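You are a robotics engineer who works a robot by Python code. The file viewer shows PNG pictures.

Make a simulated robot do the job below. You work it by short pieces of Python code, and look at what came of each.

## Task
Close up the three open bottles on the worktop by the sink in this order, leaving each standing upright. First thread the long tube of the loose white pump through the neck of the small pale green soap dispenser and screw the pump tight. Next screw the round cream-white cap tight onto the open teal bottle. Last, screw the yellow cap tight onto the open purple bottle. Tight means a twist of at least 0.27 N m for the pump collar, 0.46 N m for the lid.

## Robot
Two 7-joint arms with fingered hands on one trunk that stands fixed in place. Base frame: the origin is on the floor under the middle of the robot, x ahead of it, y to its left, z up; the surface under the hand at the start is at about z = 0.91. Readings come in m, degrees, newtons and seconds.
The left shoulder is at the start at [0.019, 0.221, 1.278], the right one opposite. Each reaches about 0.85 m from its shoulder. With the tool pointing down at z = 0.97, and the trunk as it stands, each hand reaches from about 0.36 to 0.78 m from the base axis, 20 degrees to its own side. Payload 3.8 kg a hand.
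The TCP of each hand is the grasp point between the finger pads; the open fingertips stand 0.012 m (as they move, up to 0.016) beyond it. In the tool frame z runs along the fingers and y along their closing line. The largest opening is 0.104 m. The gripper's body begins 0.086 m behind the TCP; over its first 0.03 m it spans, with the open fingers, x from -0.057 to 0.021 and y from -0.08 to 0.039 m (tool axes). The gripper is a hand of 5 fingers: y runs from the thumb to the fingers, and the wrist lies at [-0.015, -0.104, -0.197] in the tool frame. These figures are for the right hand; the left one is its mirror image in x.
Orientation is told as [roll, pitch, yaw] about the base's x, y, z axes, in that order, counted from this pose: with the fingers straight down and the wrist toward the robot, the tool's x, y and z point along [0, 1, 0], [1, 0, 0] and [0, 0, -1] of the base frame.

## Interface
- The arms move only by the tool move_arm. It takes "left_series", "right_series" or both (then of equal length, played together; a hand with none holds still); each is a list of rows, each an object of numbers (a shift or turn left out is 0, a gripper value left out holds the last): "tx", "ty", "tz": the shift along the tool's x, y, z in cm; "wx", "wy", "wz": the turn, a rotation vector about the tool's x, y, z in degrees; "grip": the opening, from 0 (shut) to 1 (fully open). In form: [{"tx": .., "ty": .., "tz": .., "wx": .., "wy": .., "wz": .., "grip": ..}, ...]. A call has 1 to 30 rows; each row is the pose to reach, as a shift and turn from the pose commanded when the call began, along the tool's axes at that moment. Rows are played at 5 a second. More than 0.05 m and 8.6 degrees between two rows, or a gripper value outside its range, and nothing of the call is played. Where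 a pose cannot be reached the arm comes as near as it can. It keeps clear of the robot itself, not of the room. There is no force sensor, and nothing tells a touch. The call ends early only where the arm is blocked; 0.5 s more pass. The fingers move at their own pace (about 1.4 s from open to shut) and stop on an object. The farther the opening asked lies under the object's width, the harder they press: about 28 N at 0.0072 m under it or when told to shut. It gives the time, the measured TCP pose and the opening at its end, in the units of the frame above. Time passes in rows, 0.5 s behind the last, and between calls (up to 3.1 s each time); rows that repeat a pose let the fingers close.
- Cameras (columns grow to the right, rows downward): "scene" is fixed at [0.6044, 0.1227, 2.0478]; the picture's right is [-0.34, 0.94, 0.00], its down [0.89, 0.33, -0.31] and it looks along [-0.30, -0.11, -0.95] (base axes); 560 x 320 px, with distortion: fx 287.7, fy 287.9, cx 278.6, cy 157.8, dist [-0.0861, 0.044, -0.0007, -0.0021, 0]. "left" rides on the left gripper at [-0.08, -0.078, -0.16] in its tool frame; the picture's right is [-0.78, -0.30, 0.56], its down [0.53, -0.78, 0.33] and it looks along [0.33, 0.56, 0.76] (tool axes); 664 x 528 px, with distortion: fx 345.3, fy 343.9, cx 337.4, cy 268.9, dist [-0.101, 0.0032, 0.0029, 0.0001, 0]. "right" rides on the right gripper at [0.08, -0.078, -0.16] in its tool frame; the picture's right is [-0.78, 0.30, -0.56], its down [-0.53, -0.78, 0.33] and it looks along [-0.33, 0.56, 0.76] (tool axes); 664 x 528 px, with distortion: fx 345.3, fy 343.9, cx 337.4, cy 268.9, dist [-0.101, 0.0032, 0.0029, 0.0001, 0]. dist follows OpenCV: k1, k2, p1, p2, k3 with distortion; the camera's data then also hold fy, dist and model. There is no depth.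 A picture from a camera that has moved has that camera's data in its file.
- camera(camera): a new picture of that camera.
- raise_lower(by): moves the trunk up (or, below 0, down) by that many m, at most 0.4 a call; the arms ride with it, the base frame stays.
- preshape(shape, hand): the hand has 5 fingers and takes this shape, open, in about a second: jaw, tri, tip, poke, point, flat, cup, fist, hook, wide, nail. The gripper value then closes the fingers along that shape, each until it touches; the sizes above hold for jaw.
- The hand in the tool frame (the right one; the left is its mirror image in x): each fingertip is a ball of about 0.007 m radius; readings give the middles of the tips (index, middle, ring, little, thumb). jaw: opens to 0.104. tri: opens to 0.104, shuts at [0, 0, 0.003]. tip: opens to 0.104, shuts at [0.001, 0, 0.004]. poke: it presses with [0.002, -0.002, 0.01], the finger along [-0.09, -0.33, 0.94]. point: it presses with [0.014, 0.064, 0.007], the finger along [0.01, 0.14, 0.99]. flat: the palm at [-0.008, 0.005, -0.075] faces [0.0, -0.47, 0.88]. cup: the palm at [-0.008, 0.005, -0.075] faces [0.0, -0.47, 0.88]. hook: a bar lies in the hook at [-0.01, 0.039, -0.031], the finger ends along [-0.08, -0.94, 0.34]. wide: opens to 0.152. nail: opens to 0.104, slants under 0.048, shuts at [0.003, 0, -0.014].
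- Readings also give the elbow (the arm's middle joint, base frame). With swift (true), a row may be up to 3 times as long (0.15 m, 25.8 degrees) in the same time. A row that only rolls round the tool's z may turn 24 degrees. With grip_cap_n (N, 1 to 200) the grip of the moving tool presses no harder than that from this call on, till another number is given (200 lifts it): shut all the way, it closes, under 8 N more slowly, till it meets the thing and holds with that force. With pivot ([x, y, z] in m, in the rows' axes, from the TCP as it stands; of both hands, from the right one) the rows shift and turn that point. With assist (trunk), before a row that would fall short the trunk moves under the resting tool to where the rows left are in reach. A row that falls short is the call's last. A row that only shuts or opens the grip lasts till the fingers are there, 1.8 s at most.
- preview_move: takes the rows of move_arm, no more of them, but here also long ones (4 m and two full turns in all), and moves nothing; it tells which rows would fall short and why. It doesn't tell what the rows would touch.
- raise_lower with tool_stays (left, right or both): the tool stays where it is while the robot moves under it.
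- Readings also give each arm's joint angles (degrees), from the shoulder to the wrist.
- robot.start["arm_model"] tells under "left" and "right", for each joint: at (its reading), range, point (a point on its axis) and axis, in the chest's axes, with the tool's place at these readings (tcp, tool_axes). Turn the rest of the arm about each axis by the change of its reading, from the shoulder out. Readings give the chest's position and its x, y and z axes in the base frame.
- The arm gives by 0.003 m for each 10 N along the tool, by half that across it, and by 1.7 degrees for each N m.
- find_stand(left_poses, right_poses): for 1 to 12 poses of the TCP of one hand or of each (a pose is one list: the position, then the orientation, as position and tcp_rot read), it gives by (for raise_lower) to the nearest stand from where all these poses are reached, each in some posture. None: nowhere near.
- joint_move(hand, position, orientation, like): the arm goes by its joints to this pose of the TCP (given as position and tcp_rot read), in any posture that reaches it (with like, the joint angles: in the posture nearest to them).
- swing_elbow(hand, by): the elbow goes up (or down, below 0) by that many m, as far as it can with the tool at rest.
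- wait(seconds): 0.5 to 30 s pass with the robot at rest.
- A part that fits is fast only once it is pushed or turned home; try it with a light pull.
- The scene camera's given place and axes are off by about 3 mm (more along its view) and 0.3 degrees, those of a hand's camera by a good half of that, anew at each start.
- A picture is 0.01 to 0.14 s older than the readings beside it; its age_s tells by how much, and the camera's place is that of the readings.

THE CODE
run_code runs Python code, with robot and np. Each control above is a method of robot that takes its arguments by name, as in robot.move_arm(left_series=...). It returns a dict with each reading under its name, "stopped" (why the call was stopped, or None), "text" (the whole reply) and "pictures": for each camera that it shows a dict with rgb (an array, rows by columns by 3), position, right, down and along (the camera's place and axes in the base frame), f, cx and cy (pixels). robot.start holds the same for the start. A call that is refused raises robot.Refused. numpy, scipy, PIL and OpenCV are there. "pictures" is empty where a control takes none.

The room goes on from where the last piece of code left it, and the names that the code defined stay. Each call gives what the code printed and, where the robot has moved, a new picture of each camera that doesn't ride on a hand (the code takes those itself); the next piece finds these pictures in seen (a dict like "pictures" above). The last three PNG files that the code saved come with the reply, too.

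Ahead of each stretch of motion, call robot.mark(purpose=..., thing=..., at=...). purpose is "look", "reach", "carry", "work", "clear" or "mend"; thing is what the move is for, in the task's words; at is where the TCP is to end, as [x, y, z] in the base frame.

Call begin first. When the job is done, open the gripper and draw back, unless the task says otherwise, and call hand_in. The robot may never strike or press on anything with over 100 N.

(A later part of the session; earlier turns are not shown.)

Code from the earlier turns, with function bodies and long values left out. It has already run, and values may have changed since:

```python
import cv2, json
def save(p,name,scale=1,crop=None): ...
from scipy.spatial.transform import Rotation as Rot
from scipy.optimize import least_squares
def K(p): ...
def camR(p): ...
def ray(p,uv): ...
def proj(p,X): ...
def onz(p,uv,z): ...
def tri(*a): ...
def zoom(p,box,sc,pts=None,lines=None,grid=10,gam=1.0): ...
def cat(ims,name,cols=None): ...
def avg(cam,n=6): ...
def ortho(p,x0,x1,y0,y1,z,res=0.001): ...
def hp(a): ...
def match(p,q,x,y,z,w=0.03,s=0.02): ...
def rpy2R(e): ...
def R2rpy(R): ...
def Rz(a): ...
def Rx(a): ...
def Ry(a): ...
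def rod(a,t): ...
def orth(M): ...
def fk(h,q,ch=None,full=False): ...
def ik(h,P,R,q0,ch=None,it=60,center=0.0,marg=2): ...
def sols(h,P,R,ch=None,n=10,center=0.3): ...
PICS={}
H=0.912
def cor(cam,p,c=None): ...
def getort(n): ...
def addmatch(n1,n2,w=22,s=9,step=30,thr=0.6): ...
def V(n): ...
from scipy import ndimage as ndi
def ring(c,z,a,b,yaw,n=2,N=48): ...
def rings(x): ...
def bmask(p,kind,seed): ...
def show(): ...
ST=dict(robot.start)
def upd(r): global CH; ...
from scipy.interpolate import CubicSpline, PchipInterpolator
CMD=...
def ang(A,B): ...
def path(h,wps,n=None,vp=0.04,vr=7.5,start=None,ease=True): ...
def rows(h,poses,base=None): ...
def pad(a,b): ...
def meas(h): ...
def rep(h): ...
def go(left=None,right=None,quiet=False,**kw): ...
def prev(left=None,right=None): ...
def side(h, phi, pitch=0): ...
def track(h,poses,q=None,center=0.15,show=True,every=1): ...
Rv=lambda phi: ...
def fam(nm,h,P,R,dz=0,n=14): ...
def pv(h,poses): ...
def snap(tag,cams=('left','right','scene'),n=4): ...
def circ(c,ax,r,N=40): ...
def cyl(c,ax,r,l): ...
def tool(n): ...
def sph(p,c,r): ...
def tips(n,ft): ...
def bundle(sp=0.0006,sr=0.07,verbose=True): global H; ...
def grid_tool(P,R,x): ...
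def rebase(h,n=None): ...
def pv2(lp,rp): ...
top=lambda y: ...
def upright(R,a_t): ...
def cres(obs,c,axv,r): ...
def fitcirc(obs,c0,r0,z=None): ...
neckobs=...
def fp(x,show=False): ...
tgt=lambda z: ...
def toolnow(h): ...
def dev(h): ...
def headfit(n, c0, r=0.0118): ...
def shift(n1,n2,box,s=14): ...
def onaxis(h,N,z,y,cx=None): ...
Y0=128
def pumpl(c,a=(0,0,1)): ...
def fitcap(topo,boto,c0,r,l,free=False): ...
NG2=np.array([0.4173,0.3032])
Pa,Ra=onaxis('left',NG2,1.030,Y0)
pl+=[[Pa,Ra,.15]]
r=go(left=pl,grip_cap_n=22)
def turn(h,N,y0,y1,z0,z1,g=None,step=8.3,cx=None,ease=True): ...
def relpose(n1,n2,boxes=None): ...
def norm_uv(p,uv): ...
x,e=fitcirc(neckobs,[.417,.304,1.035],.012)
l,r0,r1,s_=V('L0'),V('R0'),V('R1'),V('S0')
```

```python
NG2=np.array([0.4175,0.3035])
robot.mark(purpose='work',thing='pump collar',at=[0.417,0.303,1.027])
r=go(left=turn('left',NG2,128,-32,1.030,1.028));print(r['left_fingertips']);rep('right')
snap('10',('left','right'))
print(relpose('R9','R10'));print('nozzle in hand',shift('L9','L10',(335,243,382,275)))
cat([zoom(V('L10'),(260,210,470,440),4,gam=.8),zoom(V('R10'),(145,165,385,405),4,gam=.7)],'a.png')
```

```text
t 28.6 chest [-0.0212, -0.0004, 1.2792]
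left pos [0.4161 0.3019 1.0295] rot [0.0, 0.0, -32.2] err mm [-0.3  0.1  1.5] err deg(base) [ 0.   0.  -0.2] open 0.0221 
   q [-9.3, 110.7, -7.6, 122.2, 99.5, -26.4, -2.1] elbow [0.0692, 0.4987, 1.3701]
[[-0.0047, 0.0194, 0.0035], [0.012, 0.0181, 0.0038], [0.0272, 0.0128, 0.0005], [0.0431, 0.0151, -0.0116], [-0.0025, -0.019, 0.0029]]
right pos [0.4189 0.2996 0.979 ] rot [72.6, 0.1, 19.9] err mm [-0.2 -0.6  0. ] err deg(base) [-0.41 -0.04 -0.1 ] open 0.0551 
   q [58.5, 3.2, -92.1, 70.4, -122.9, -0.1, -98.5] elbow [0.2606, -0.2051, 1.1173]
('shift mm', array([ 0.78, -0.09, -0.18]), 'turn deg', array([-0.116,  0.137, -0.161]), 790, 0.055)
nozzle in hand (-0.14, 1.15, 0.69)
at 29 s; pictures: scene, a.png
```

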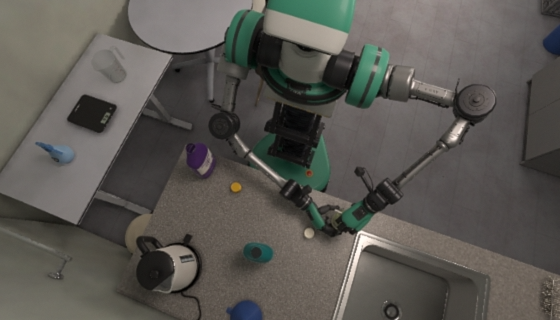

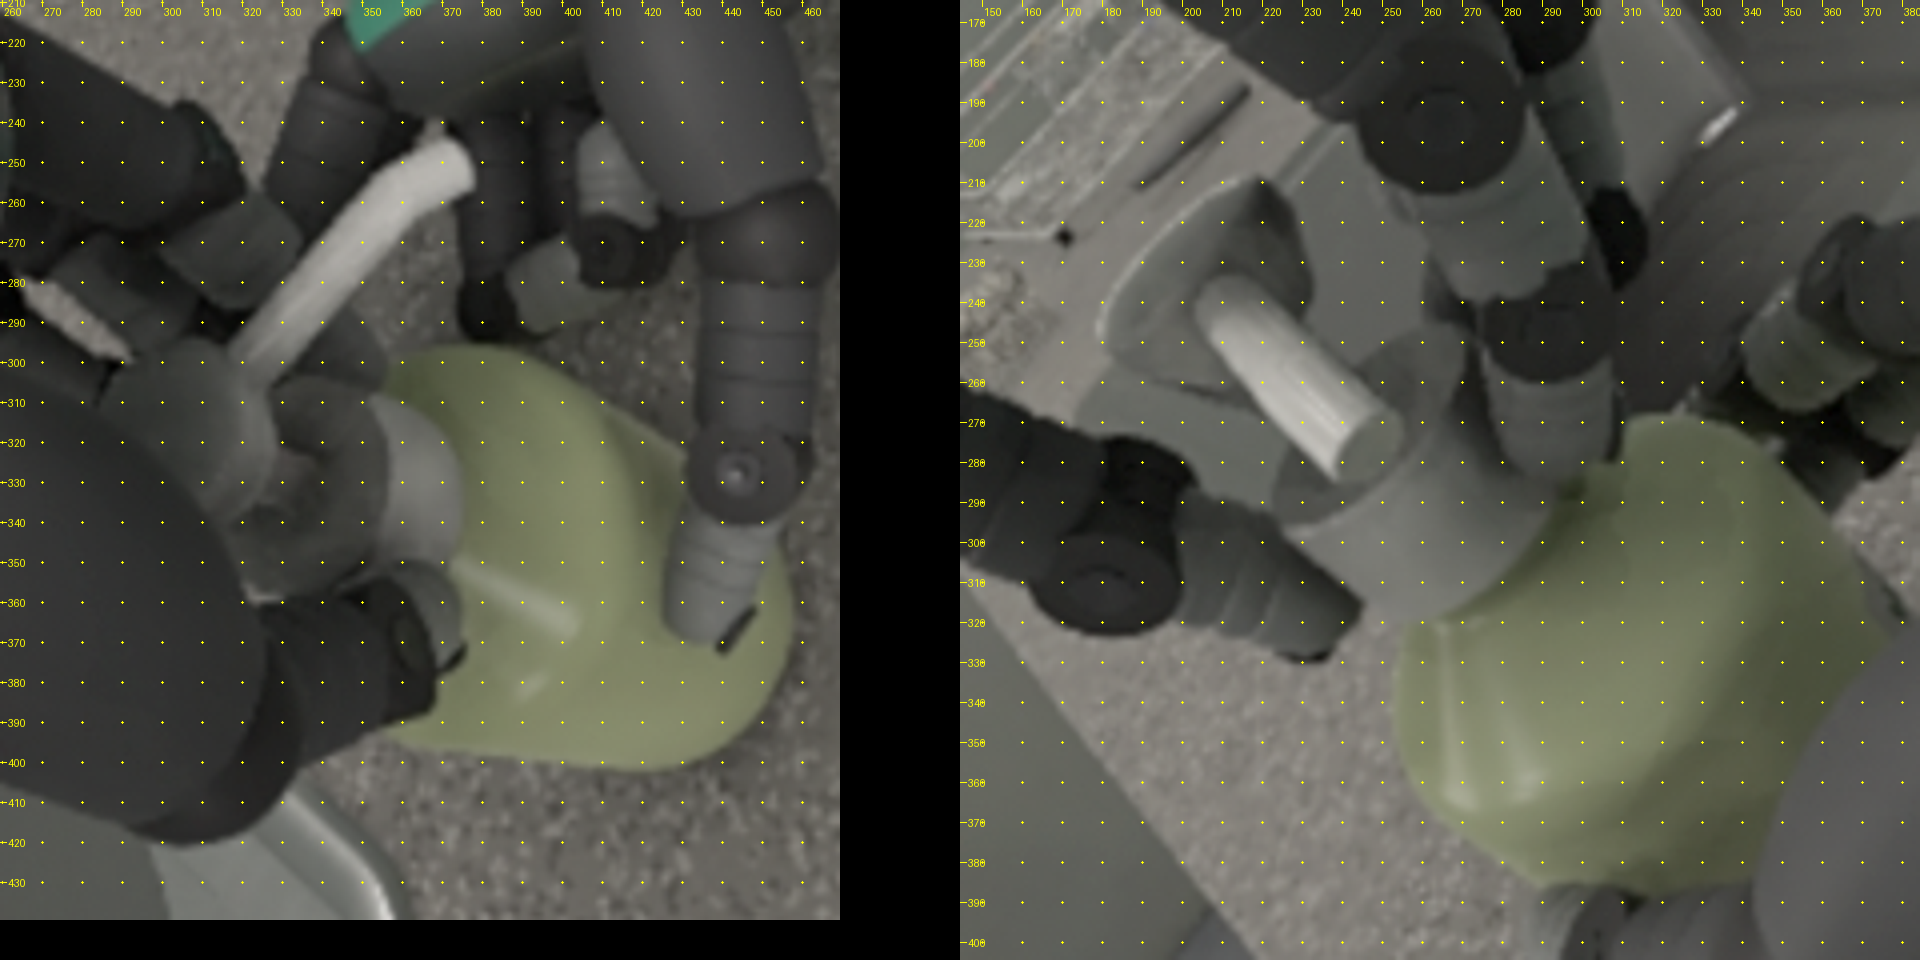

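```python
r=go(left=turn('left',NG2,-32,-112,1.028,1.0268));print(r['left_fingertips']);rep('right')
snap('11',('left','right'))
print(relpose('R9','R11'));print('nozzle in hand',shift('L10','L11',(335,243,382,275)))
cat([zoom(V('L11'),(260,210,470,440),4,gam=.8),zoom(V('R11'),(145,165,385,405),4,gam=.7)],'a.png')
```

```text
t 31.2 chest [-0.0211, -0.0009, 1.2793]
left pos [0.4152 0.3041 1.029 ] rot [0.1, 0.0, -111.8] err mm [-0.4 -0.1  2.2] err deg(base) [-0.04 -0.09  0.2 ] open 0.0222 
   q [-55.4, 120.3, 36.5, 89.1, 146.4, -73.7, -107.1] elbow [0.1701, 0.4658, 1.3463]
[[-0.0047, 0.0194, 0.0035], [0.0099, 0.019, 0.0037], [0.0272, 0.0128, 0.0005], [0.0431, 0.0151, -0.0116], [0.0003, -0.0191, 0.0038]]
right pos [0.4189 0.2992 0.9786] rot [72.6, 0.0, 20.0] err mm [-0.2 -1.  -0.4] err deg(base) [-0.38 -0.14  0.  ] open 0.0551 
   q [58.5, 3.2, -92.2, 70.3, -122.9, -0.3, -98.5] elbow [0.2606, -0.2051, 1.1173]
('shift mm', array([ 0.78, -0.62, -0.33]), 'turn deg', array([-0.027,  0.071, -0.139]), 790, 0.064)
nozzle in hand (0.74, 3.01, 0.868)
at 31 s; pictures: scene, a.png
```

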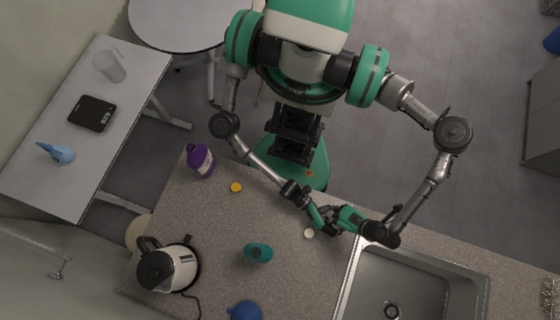

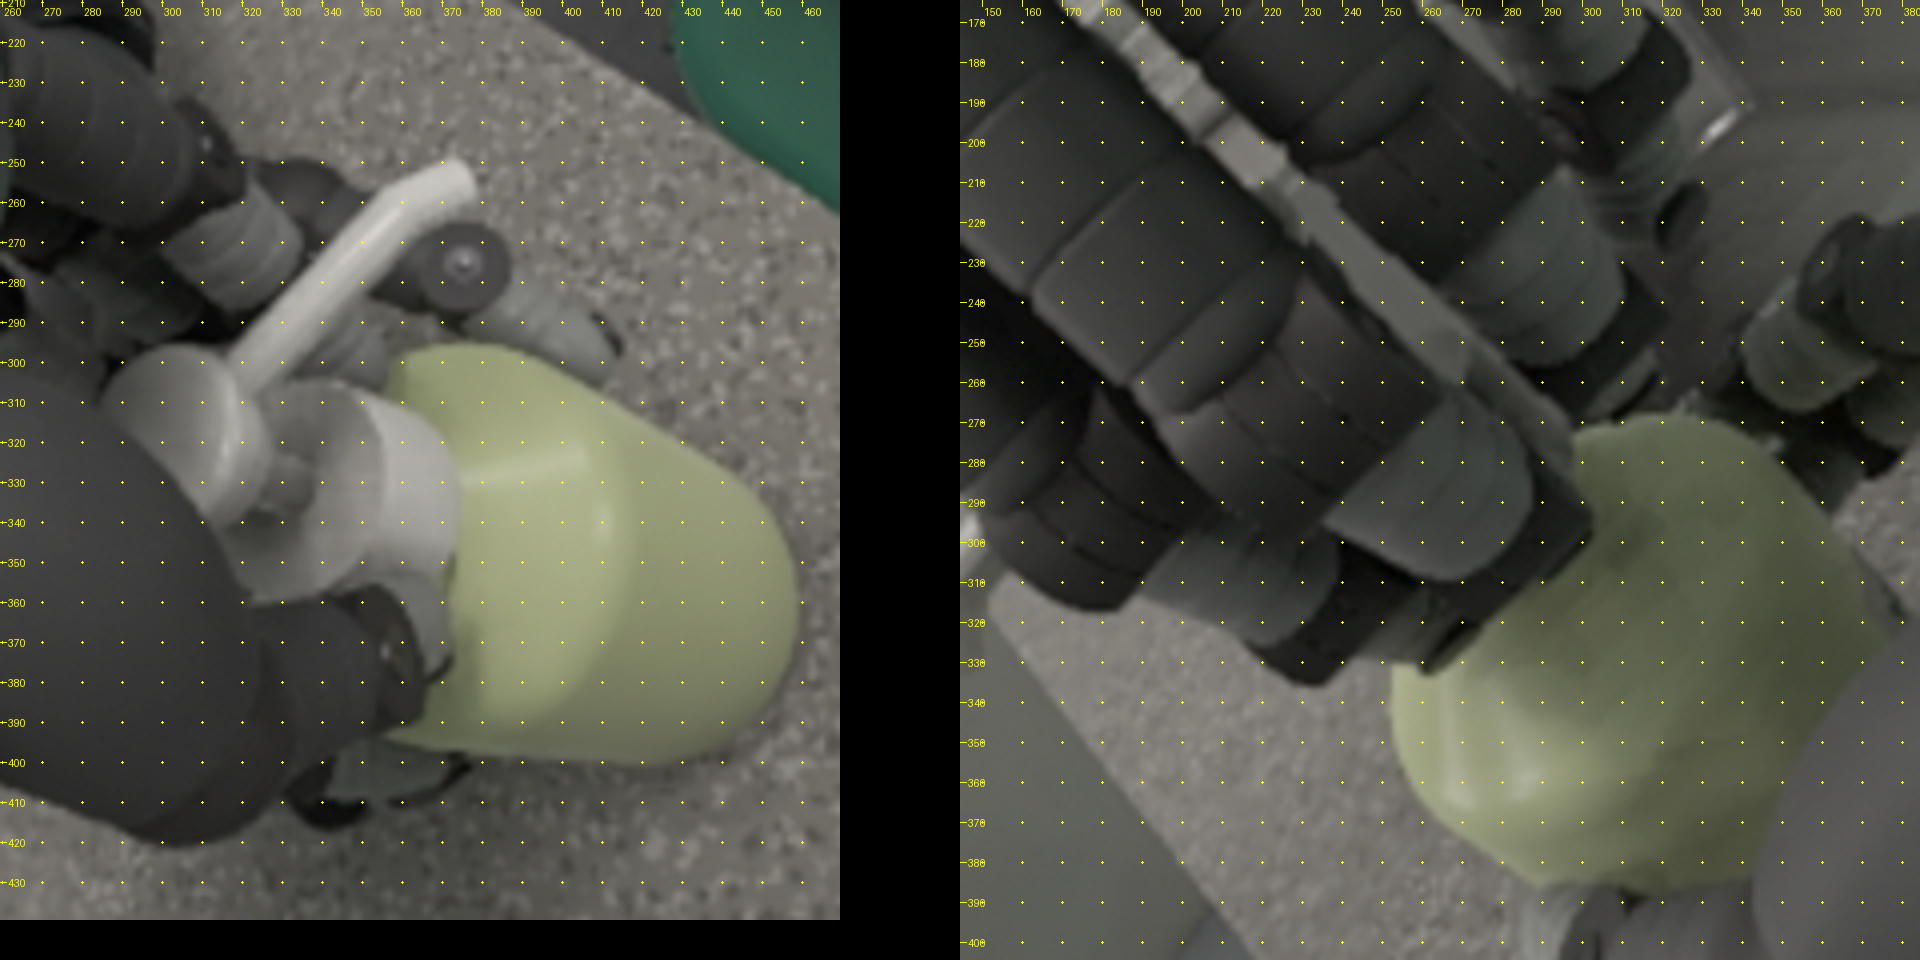

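```python
for y in (-150,-160,-170): print(y,pv('left',turn('left',NG2,-112,y,1.0268,1.0262)))
r=go(left=turn('left',NG2,-112,-148,1.0268,1.0263));print(r['left_fingertips']);rep('right')
snap('12',('left','right'))
print(relpose('R9','R12'));print('nozzle in hand',shift('L11','L12',(335,246,382,275)))
cat([zoom(V('L12'),(260,210,470,440),4,gam=.8),zoom(V('R12'),(145,165,385,405),4,gam=.7)],'a.png')
```

```text
-150 every row is in reach
-160 every row is in reach
-170 every row is in reach
t 32.7 chest [-0.0212, -0.0009, 1.2793]
left pos [0.415  0.3049 1.0293] rot [0.0, -0.1, -147.6] err mm [-1.4 -0.3  3. ] err deg(base) [-0.05  0.08  0.4 ] open 0.0223 
   q [-62.7, 131.7, 41.5, 80.4, 141.6, -90.7, -133.9] elbow [0.2145, 0.4257, 1.3497]
[[-0.0047, 0.0194, 0.0035], [0.0104, 0.019, 0.004], [0.0272, 0.0128, 0.0005], [0.0431, 0.0151, -0.0116], [0.0003, -0.0191, 0.0038]]
right pos [0.4187 0.2991 0.9787] rot [72.6, 0.0, 20.0] err mm [-0.4 -1.1 -0.3] err deg(base) [-0.38 -0.14  0.  ] open 0.055 
   q [58.4, 3.2, -92.2, 70.4, -122.9, -0.3, -98.5] elbow [0.2606, -0.2051, 1.1173]
('shift mm', array([ 0.64, -0.55, -0.33]), 'turn deg', array([-0.02 ,  0.033, -0.136]), 790, 0.064)
nozzle in hand (-1.54, 1.29, 0.764)
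at 33 s; pictures: scene, a.png
```

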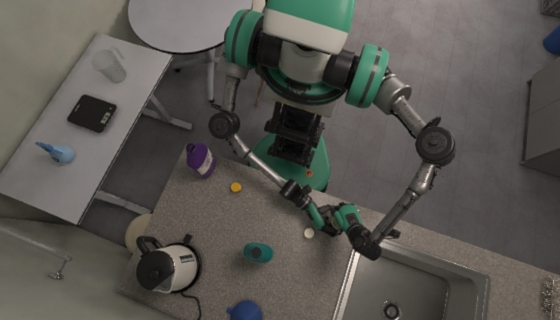

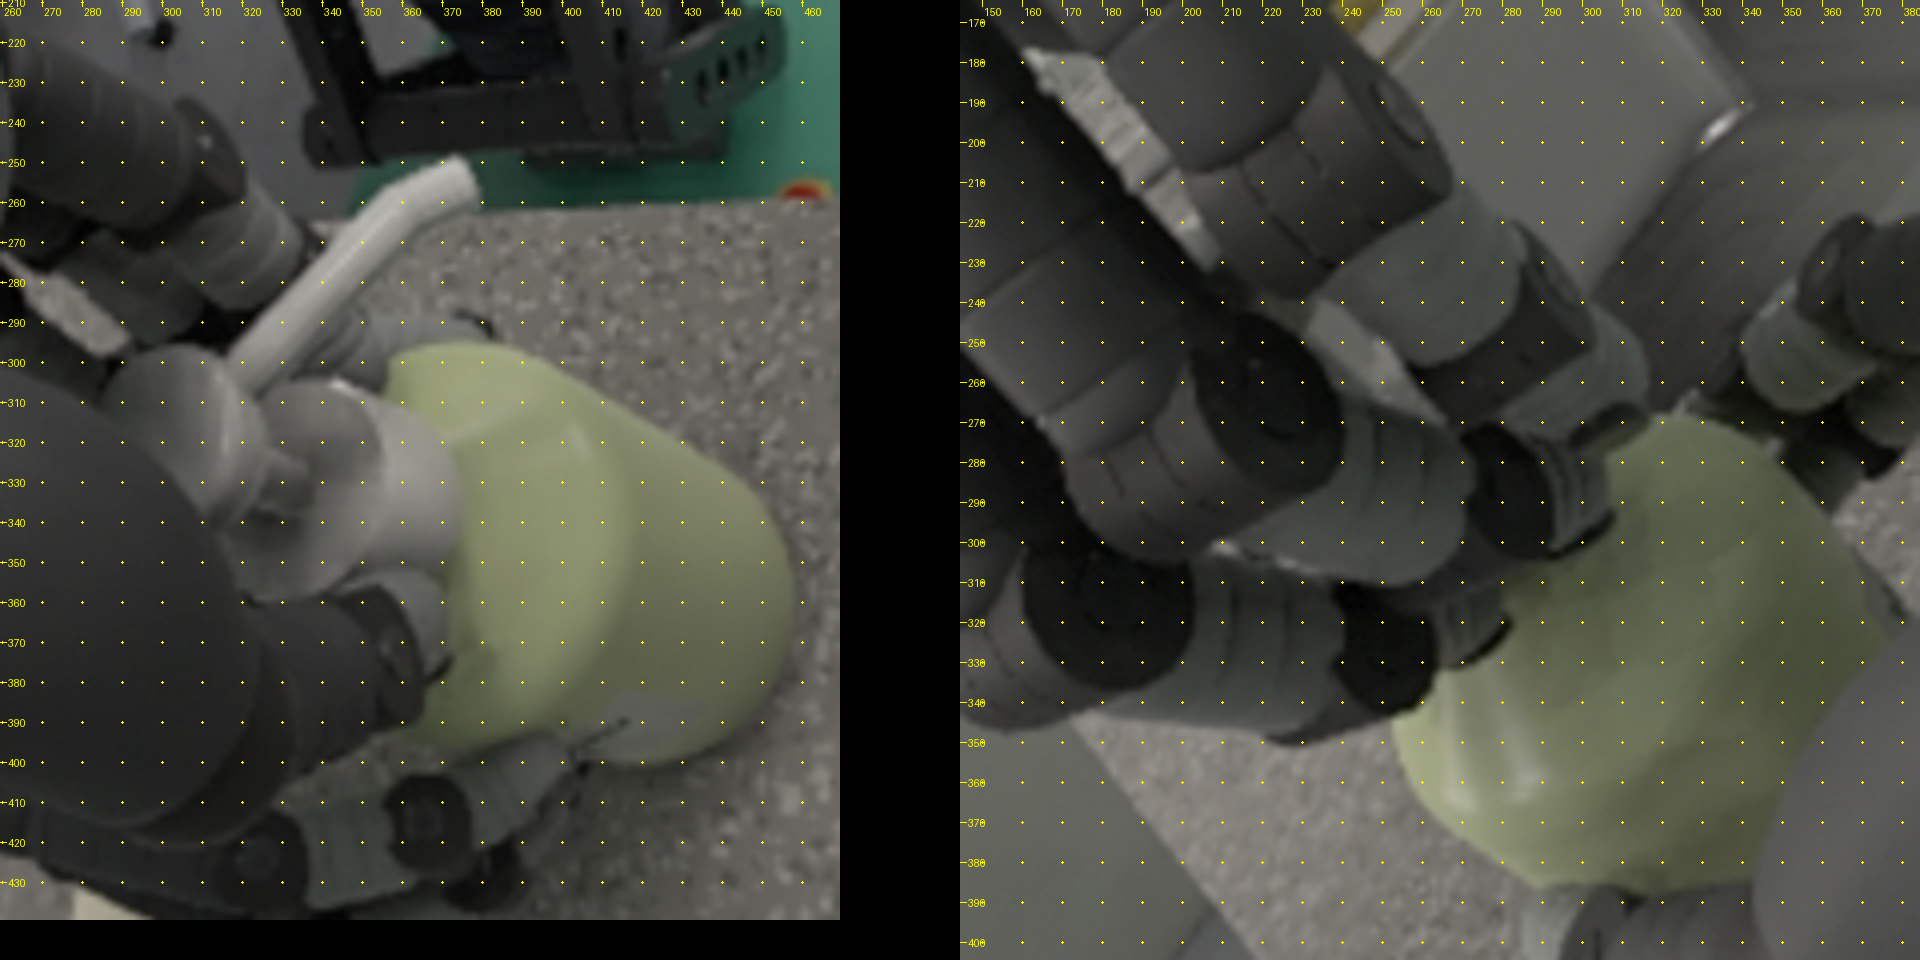

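```python
def regrip(h,N,y0,y1,z0,z1,gopen,gclose,prof=None,cx=None):
    P,R,g=CMD[h]
    out=[[P,R,gopen]]
    n=int(np.ceil(abs(y1-y0)/8.4))+1;w=np.ones(n);w[0]=.55;w[-1]=.45
    for s in np.cumsum(w)/w.sum():
        z=z0+(z1-z0)*s+(prof(s) if prof else 0)
        out.append([*onaxis(h,N,z,y0+(y1-y0)*s,cx),gopen])
    out.append([out[-1][0],out[-1][1],gclose]);return out
prof=PchipInterpolator([0,.15,.30,.5,.76,.9,1],[0,.03,.056,.06,.056,.022,0])
pl=regrip('left',NG2,-148,32,1.0263,1.027,.48,.15,prof)
print(len(pl),pv('left',pl))
robot.mark(purpose='reach',thing='pump collar',at=list(map(float,pl[-1][0])))
r=go(left=pl[:-1])
snap('13',('left','right'))
print(relpose('R9','R13'))
cat([zoom(V('L13'),(260,210,470,440),4,gam=.8),zoom(V('R13'),(145,165,385,405),4,gam=.7,lines=pumpl([.417,.3034,1.026]))],'a.png')
```

```text
25 every row is in reach
t 39.0 chest [-0.0217, -0.0003, 1.2825]
left pos [0.4179 0.3023 1.0276] rot [-0.2, -0.2, 32.2] err mm [-0.7  0.5  0.6] err deg(base) [-0.06 -0.28  0.2 ] open 0.0481 
   q [-37.3, 114.5, 23.7, 131.7, 52.3, -67.6, 103.4] elbow [0.1234, 0.4812, 1.3657]
('shift mm', array([ 0.4 ,  0.02, -0.59]), 'turn deg', array([-0.029,  0.016, -0.072]), 790, 0.063)
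at 39 s; pictures: scene, a.png
```

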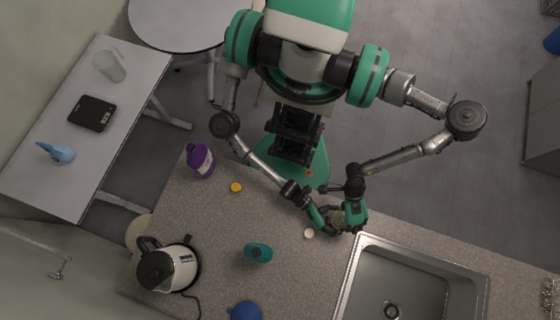

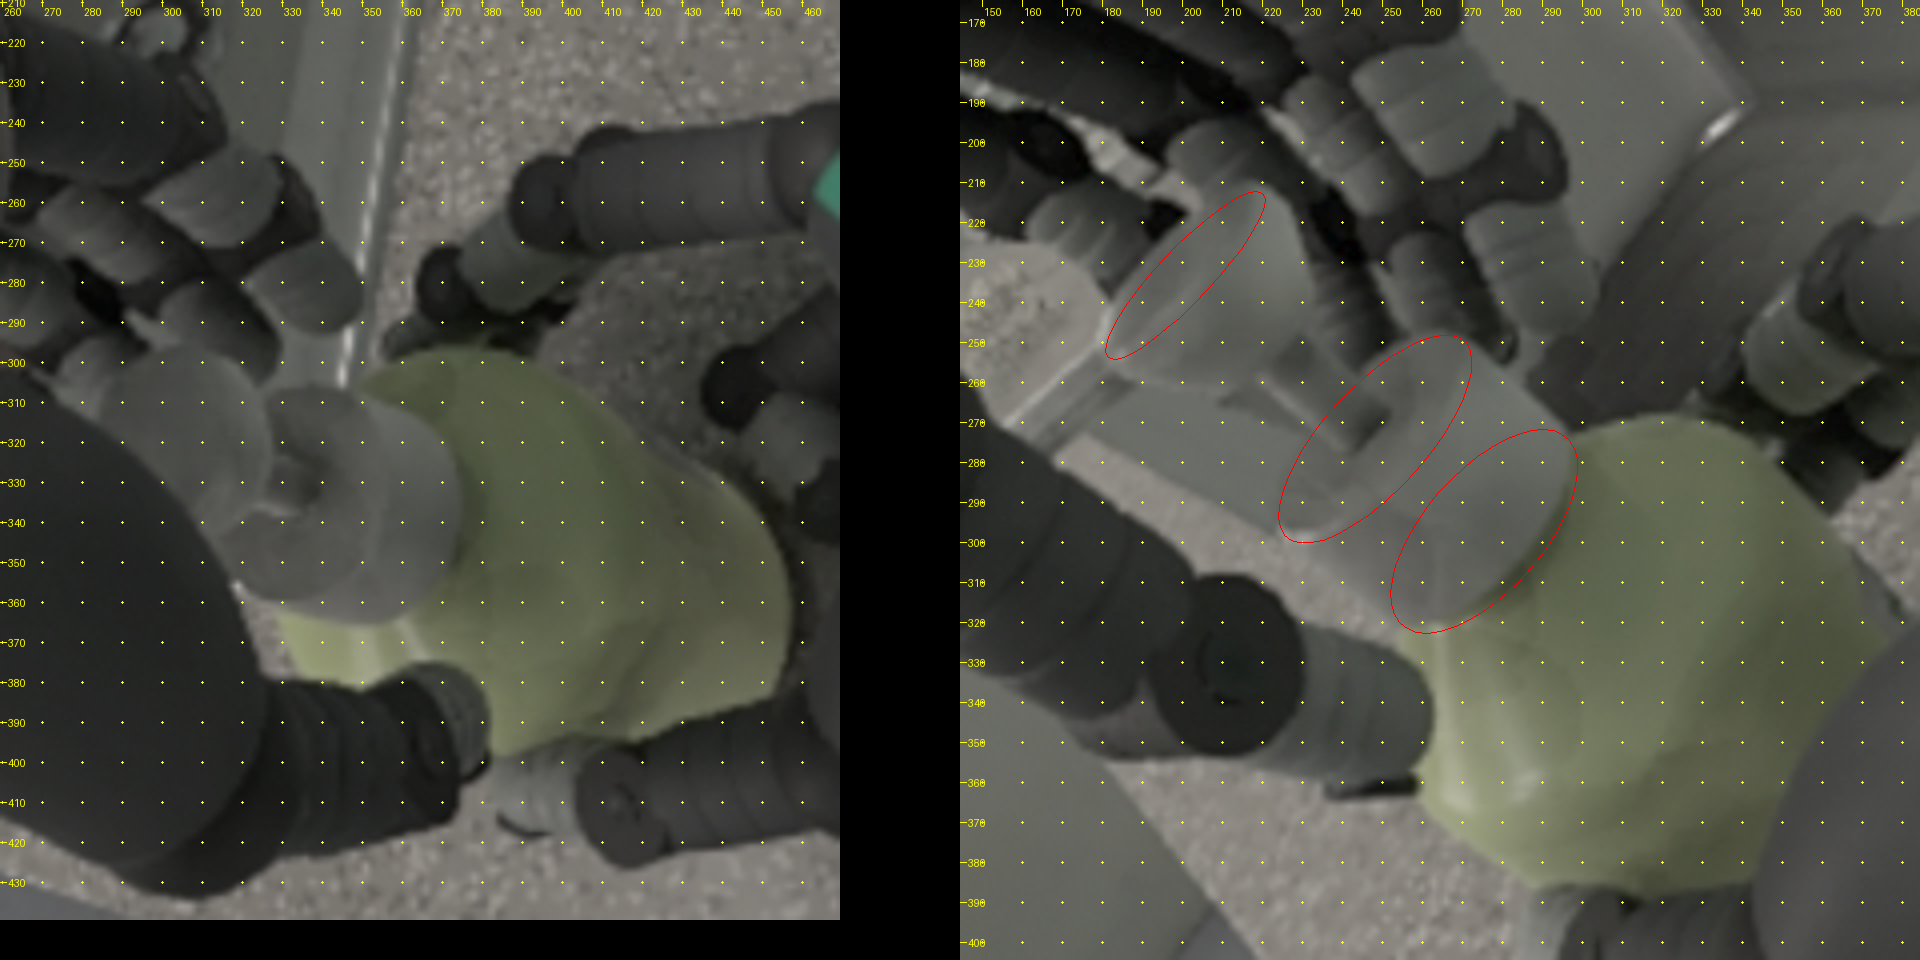

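```python
robot.mark(purpose='work',thing='pump collar',at=[0.417,0.303,1.026])
y=32;z=1.027;k=0
first=[pl[-1]]*3
while y>-70:
    p=first+turn('left',NG2,y,y-33,z,z-.0003,g=.15,ease=False);first=[]
    r=go(left=p,quiet=True);y-=33;z-=.0003;k+=1
    snap(f'14_{k}',('right',),n=2)
    rp_=relpose('R13',f'R14_{k}');print(y,ST['left_tcp_rot'],ST['left_opening'],ST['right_tcp_rot'],rp_,r['left_fingertips'][0],r['left_fingertips'][4])
    if rp_[3][2]<-0.3 or ST['left_tcp_rot'][2]-y>0.8 or r['stopped']: break
snap('14',('left','right'))
cat([zoom(V(f'R14_{i}'),(125,145,385,405),3,gam=.7,grid=20) for i in range(1,k+1)]+[zoom(V('L14'),(240,200,500,460),3,gam=.8,grid=20)],'a.png',2 if k<4 else 2)
```

```text
-1 [0.0, 0.3, -0.9] 0.0238 [72.7, 0.1, 20.0] ('shift mm', array([0.46, 0.4 , 0.42]), 'turn deg', array([-0.053,  0.159, -0.081]), 793, 0.055) [-0.007, 0.0193, 0.0037] [-0.0006, -0.0192, 0.0026]
-34 [-0.1, 0.0, -33.9] 0.0239 [72.7, 0.1, 20.0] ('shift mm', array([ 0.92, -0.34,  0.35]), 'turn deg', array([-0.029,  0.185, -0.11 ]), 792, 0.069) [-0.0064, 0.0182, 0.0039] [-0.0006, -0.0192, 0.0026]
-67 [0.2, -0.2, -67.0] 0.0239 [72.7, 0.0, 20.0] ('shift mm', array([ 0.87, -0.66,  0.59]), 'turn deg', array([ 0.012,  0.134, -0.097]), 793, 0.074) [-0.0064, 0.0182, 0.0039] [0.0003, -0.0195, 0.0037]
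-100 [0.1, -0.1, -99.8] 0.024 [72.8, 0.0, 20.0] ('shift mm', array([ 0.66, -0.71,  0.8 ]), 'turn deg', array([ 0.052,  0.119, -0.059]), 793, 0.069) [-0.0053, 0.0205, 0.0036] [-0.0002, -0.0183, 0.0026]
at 45 s; pictures: scene
```

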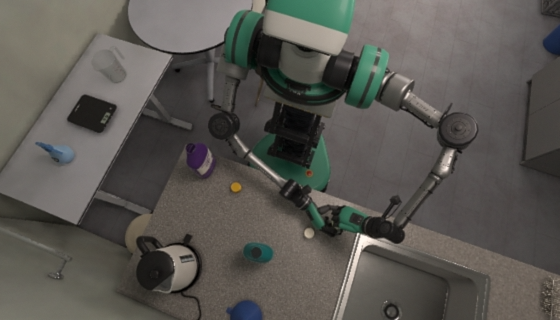

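View /workdir/runs/start0/a.png

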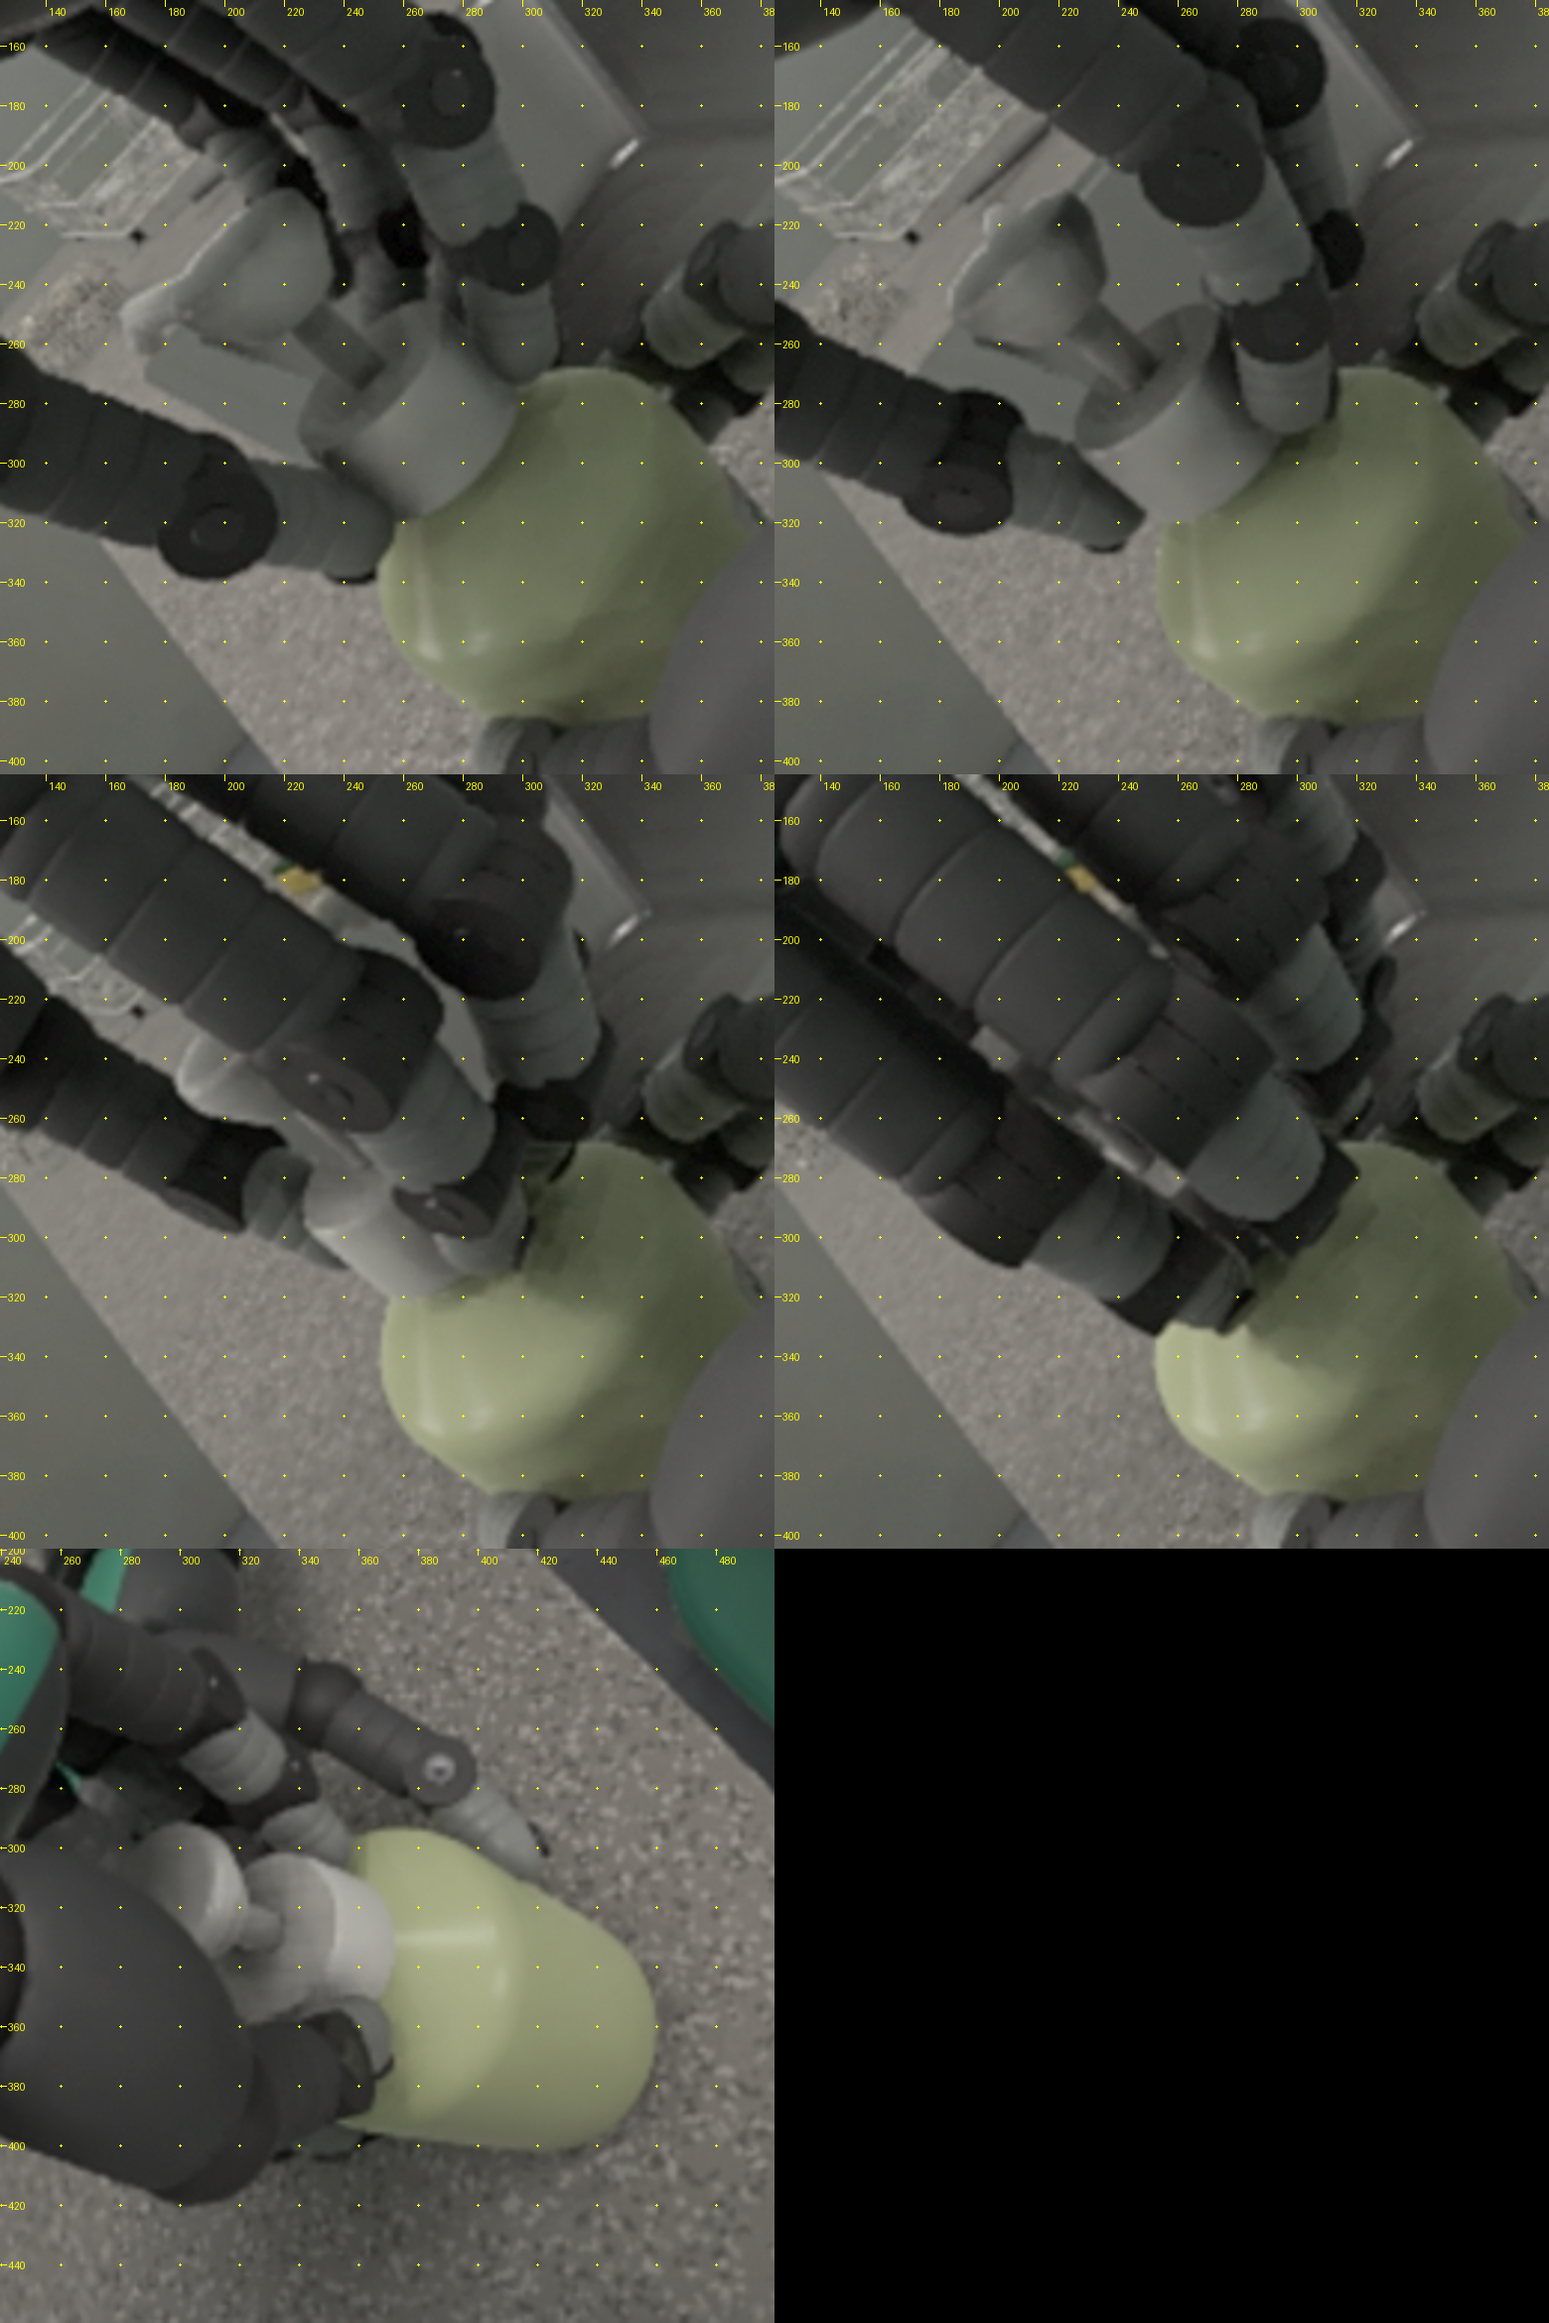

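```python
while y>-150:
    p=turn('left',NG2,y,y-33,z,z-.0003,g=.15,ease=False)
    r=go(left=p,quiet=True);y-=33;z-=.0003;k+=1
    snap(f'14_{k}',('right','left'),n=2)
    rp_=relpose('R13',f'R14_{k}');print(y,ST['left_tcp_rot'],ST['left_opening'],ST['right_tcp_rot'],rp_,r['left_fingertips'][0],r['left_fingertips'][4])
    if rp_[3][2]<-0.3 or ST['left_tcp_rot'][2]-y>0.8 or r['stopped']: break
rep('left');rep('right')
cat([zoom(V(f'{c}14_{i}'),b,3,gam=.7,grid=20) for i in range(5,k+1) for c,b in (('R',(125,145,385,405)),('L',(240,200,500,460)))],'a.png',2)
```

```text
-133 [0.2, -0.2, -133.0] 0.0232 [72.8, -0.2, 20.0] ('shift mm', array([ 0.07, -0.42,  0.81]), 'turn deg', array([ 0.073,  0.038, -0.038]), 793, 0.074) [-0.006, 0.0193, 0.0035] [0.0007, -0.0192, 0.0019]
-166 [0.2, -0.2, -166.1] 0.0229 [72.7, -0.2, 20.0] ('shift mm', array([ 0.42, -0.39,  0.51]), 'turn deg', array([ 0.066,  0.01 , -0.058]), 792, 0.071) [-0.006, 0.0193, 0.0035] [0.0009, -0.019, 0.0033]
left pos [0.4174 0.306  1.0261] rot [0.2, -0.2, -166.1] err mm [0.4 0.6 0.9] err deg(base) [-0.24  0.15 -0.1 ] open 0.0229 
   q [-64.1, 135.9, 42.9, 79.6, 135.8, -96.2, -146.8] elbow [0.2296, 0.4104, 1.3481]
right pos [0.4186 0.2995 0.9782] rot [72.7, -0.2, 20.0] err mm [-0.5 -0.7 -0.8] err deg(base) [-0.21 -0.29 -0.  ] open 0.0546 
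   q [58.3, 3.3, -91.5, 70.8, -123.0, 0.2, -98.8] elbow [0.2626, -0.2093, 1.1127]
at 48 s; pictures: scene, a.png
```

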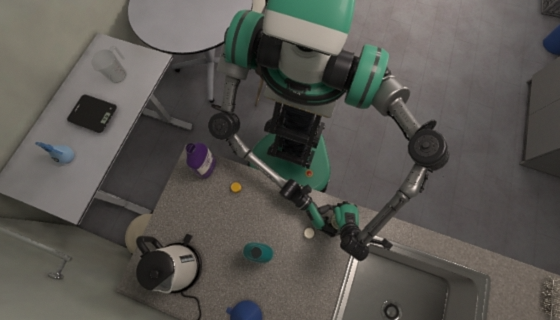

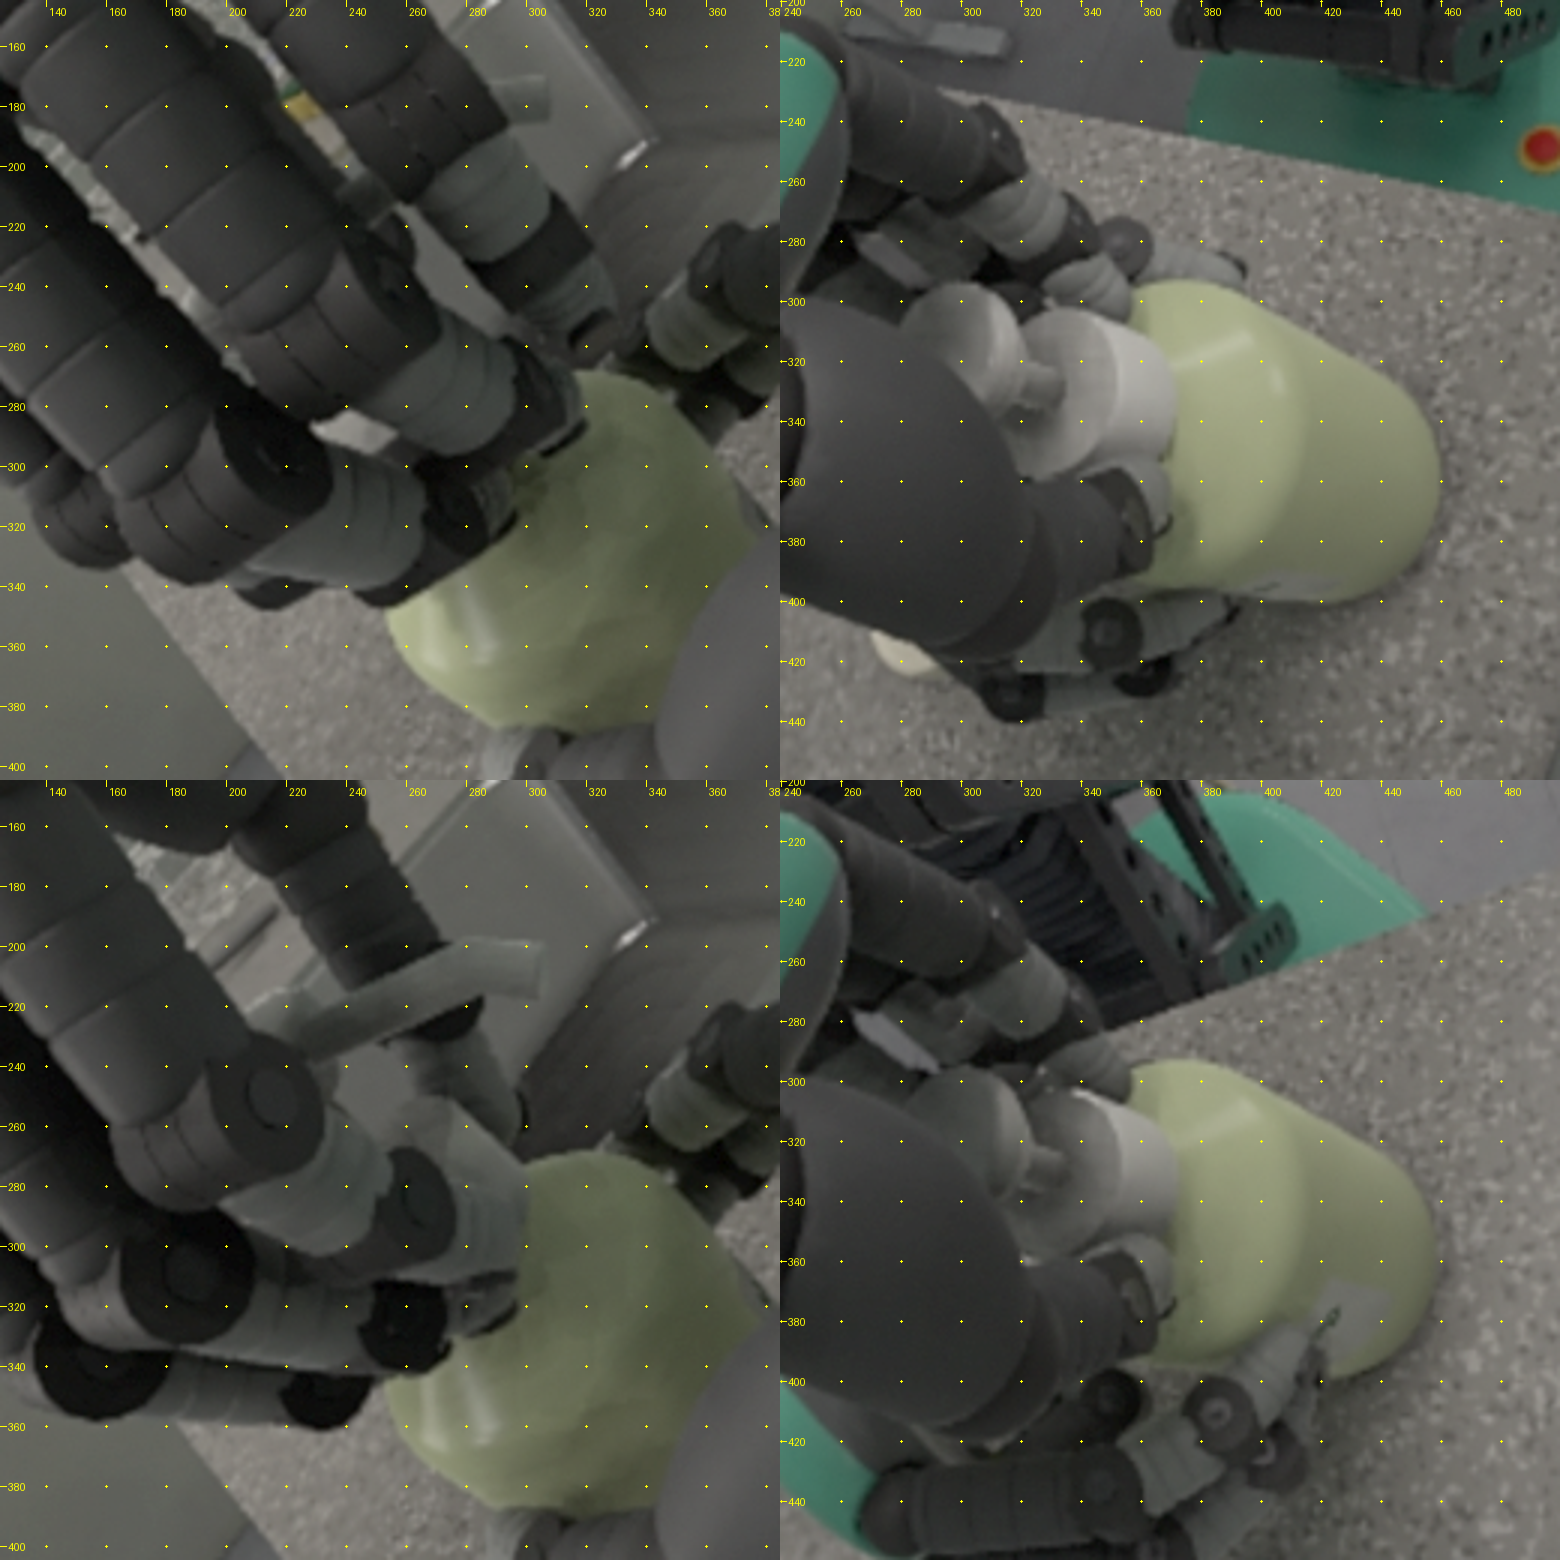

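```python
def nozzle(n,uv,ref='R13'):
    p=V(ref);o,d=ray(p,uv);c=np.array([.417,.3034])
    a=d[:2]@d[:2];b=2*d[:2]@(o[:2]-c);cc=(o[:2]-c)@(o[:2]-c)-.048**2;D=b*b-4*a*cc
    out=[]
    for t in ((-b-np.sqrt(max(D,0)))/2/a,(-b+np.sqrt(max(D,0)))/2/a):
        X=o+t*d;out.append((round(np.degrees(np.arctan2(X[1]-c[1],X[0]-c[0])),1),round(X[2],4)))
    return out
print(nozzle('R14_6',(305,207)),nozzle('R14_5',(307,177)),nozzle('R10',(246,275)))
cat([zoom(V(n),(215,235,315,335),6,gam=.6) for n in ('R8','R10','R13','R14_1','R14_2','R14_6')],'a.png',3)
```

```text
[(np.float64(-57.8), np.float64(1.0515)), (np.float64(8.0), np.float64(1.0305))] [(np.float64(-28.5), np.float64(1.0519)), (np.float64(-28.5), np.float64(1.0519))] [(np.float64(-100.4), np.float64(1.0559)), (np.float64(82.3), np.float64(1.0152))]
at 48 s; pictures: a.png
```

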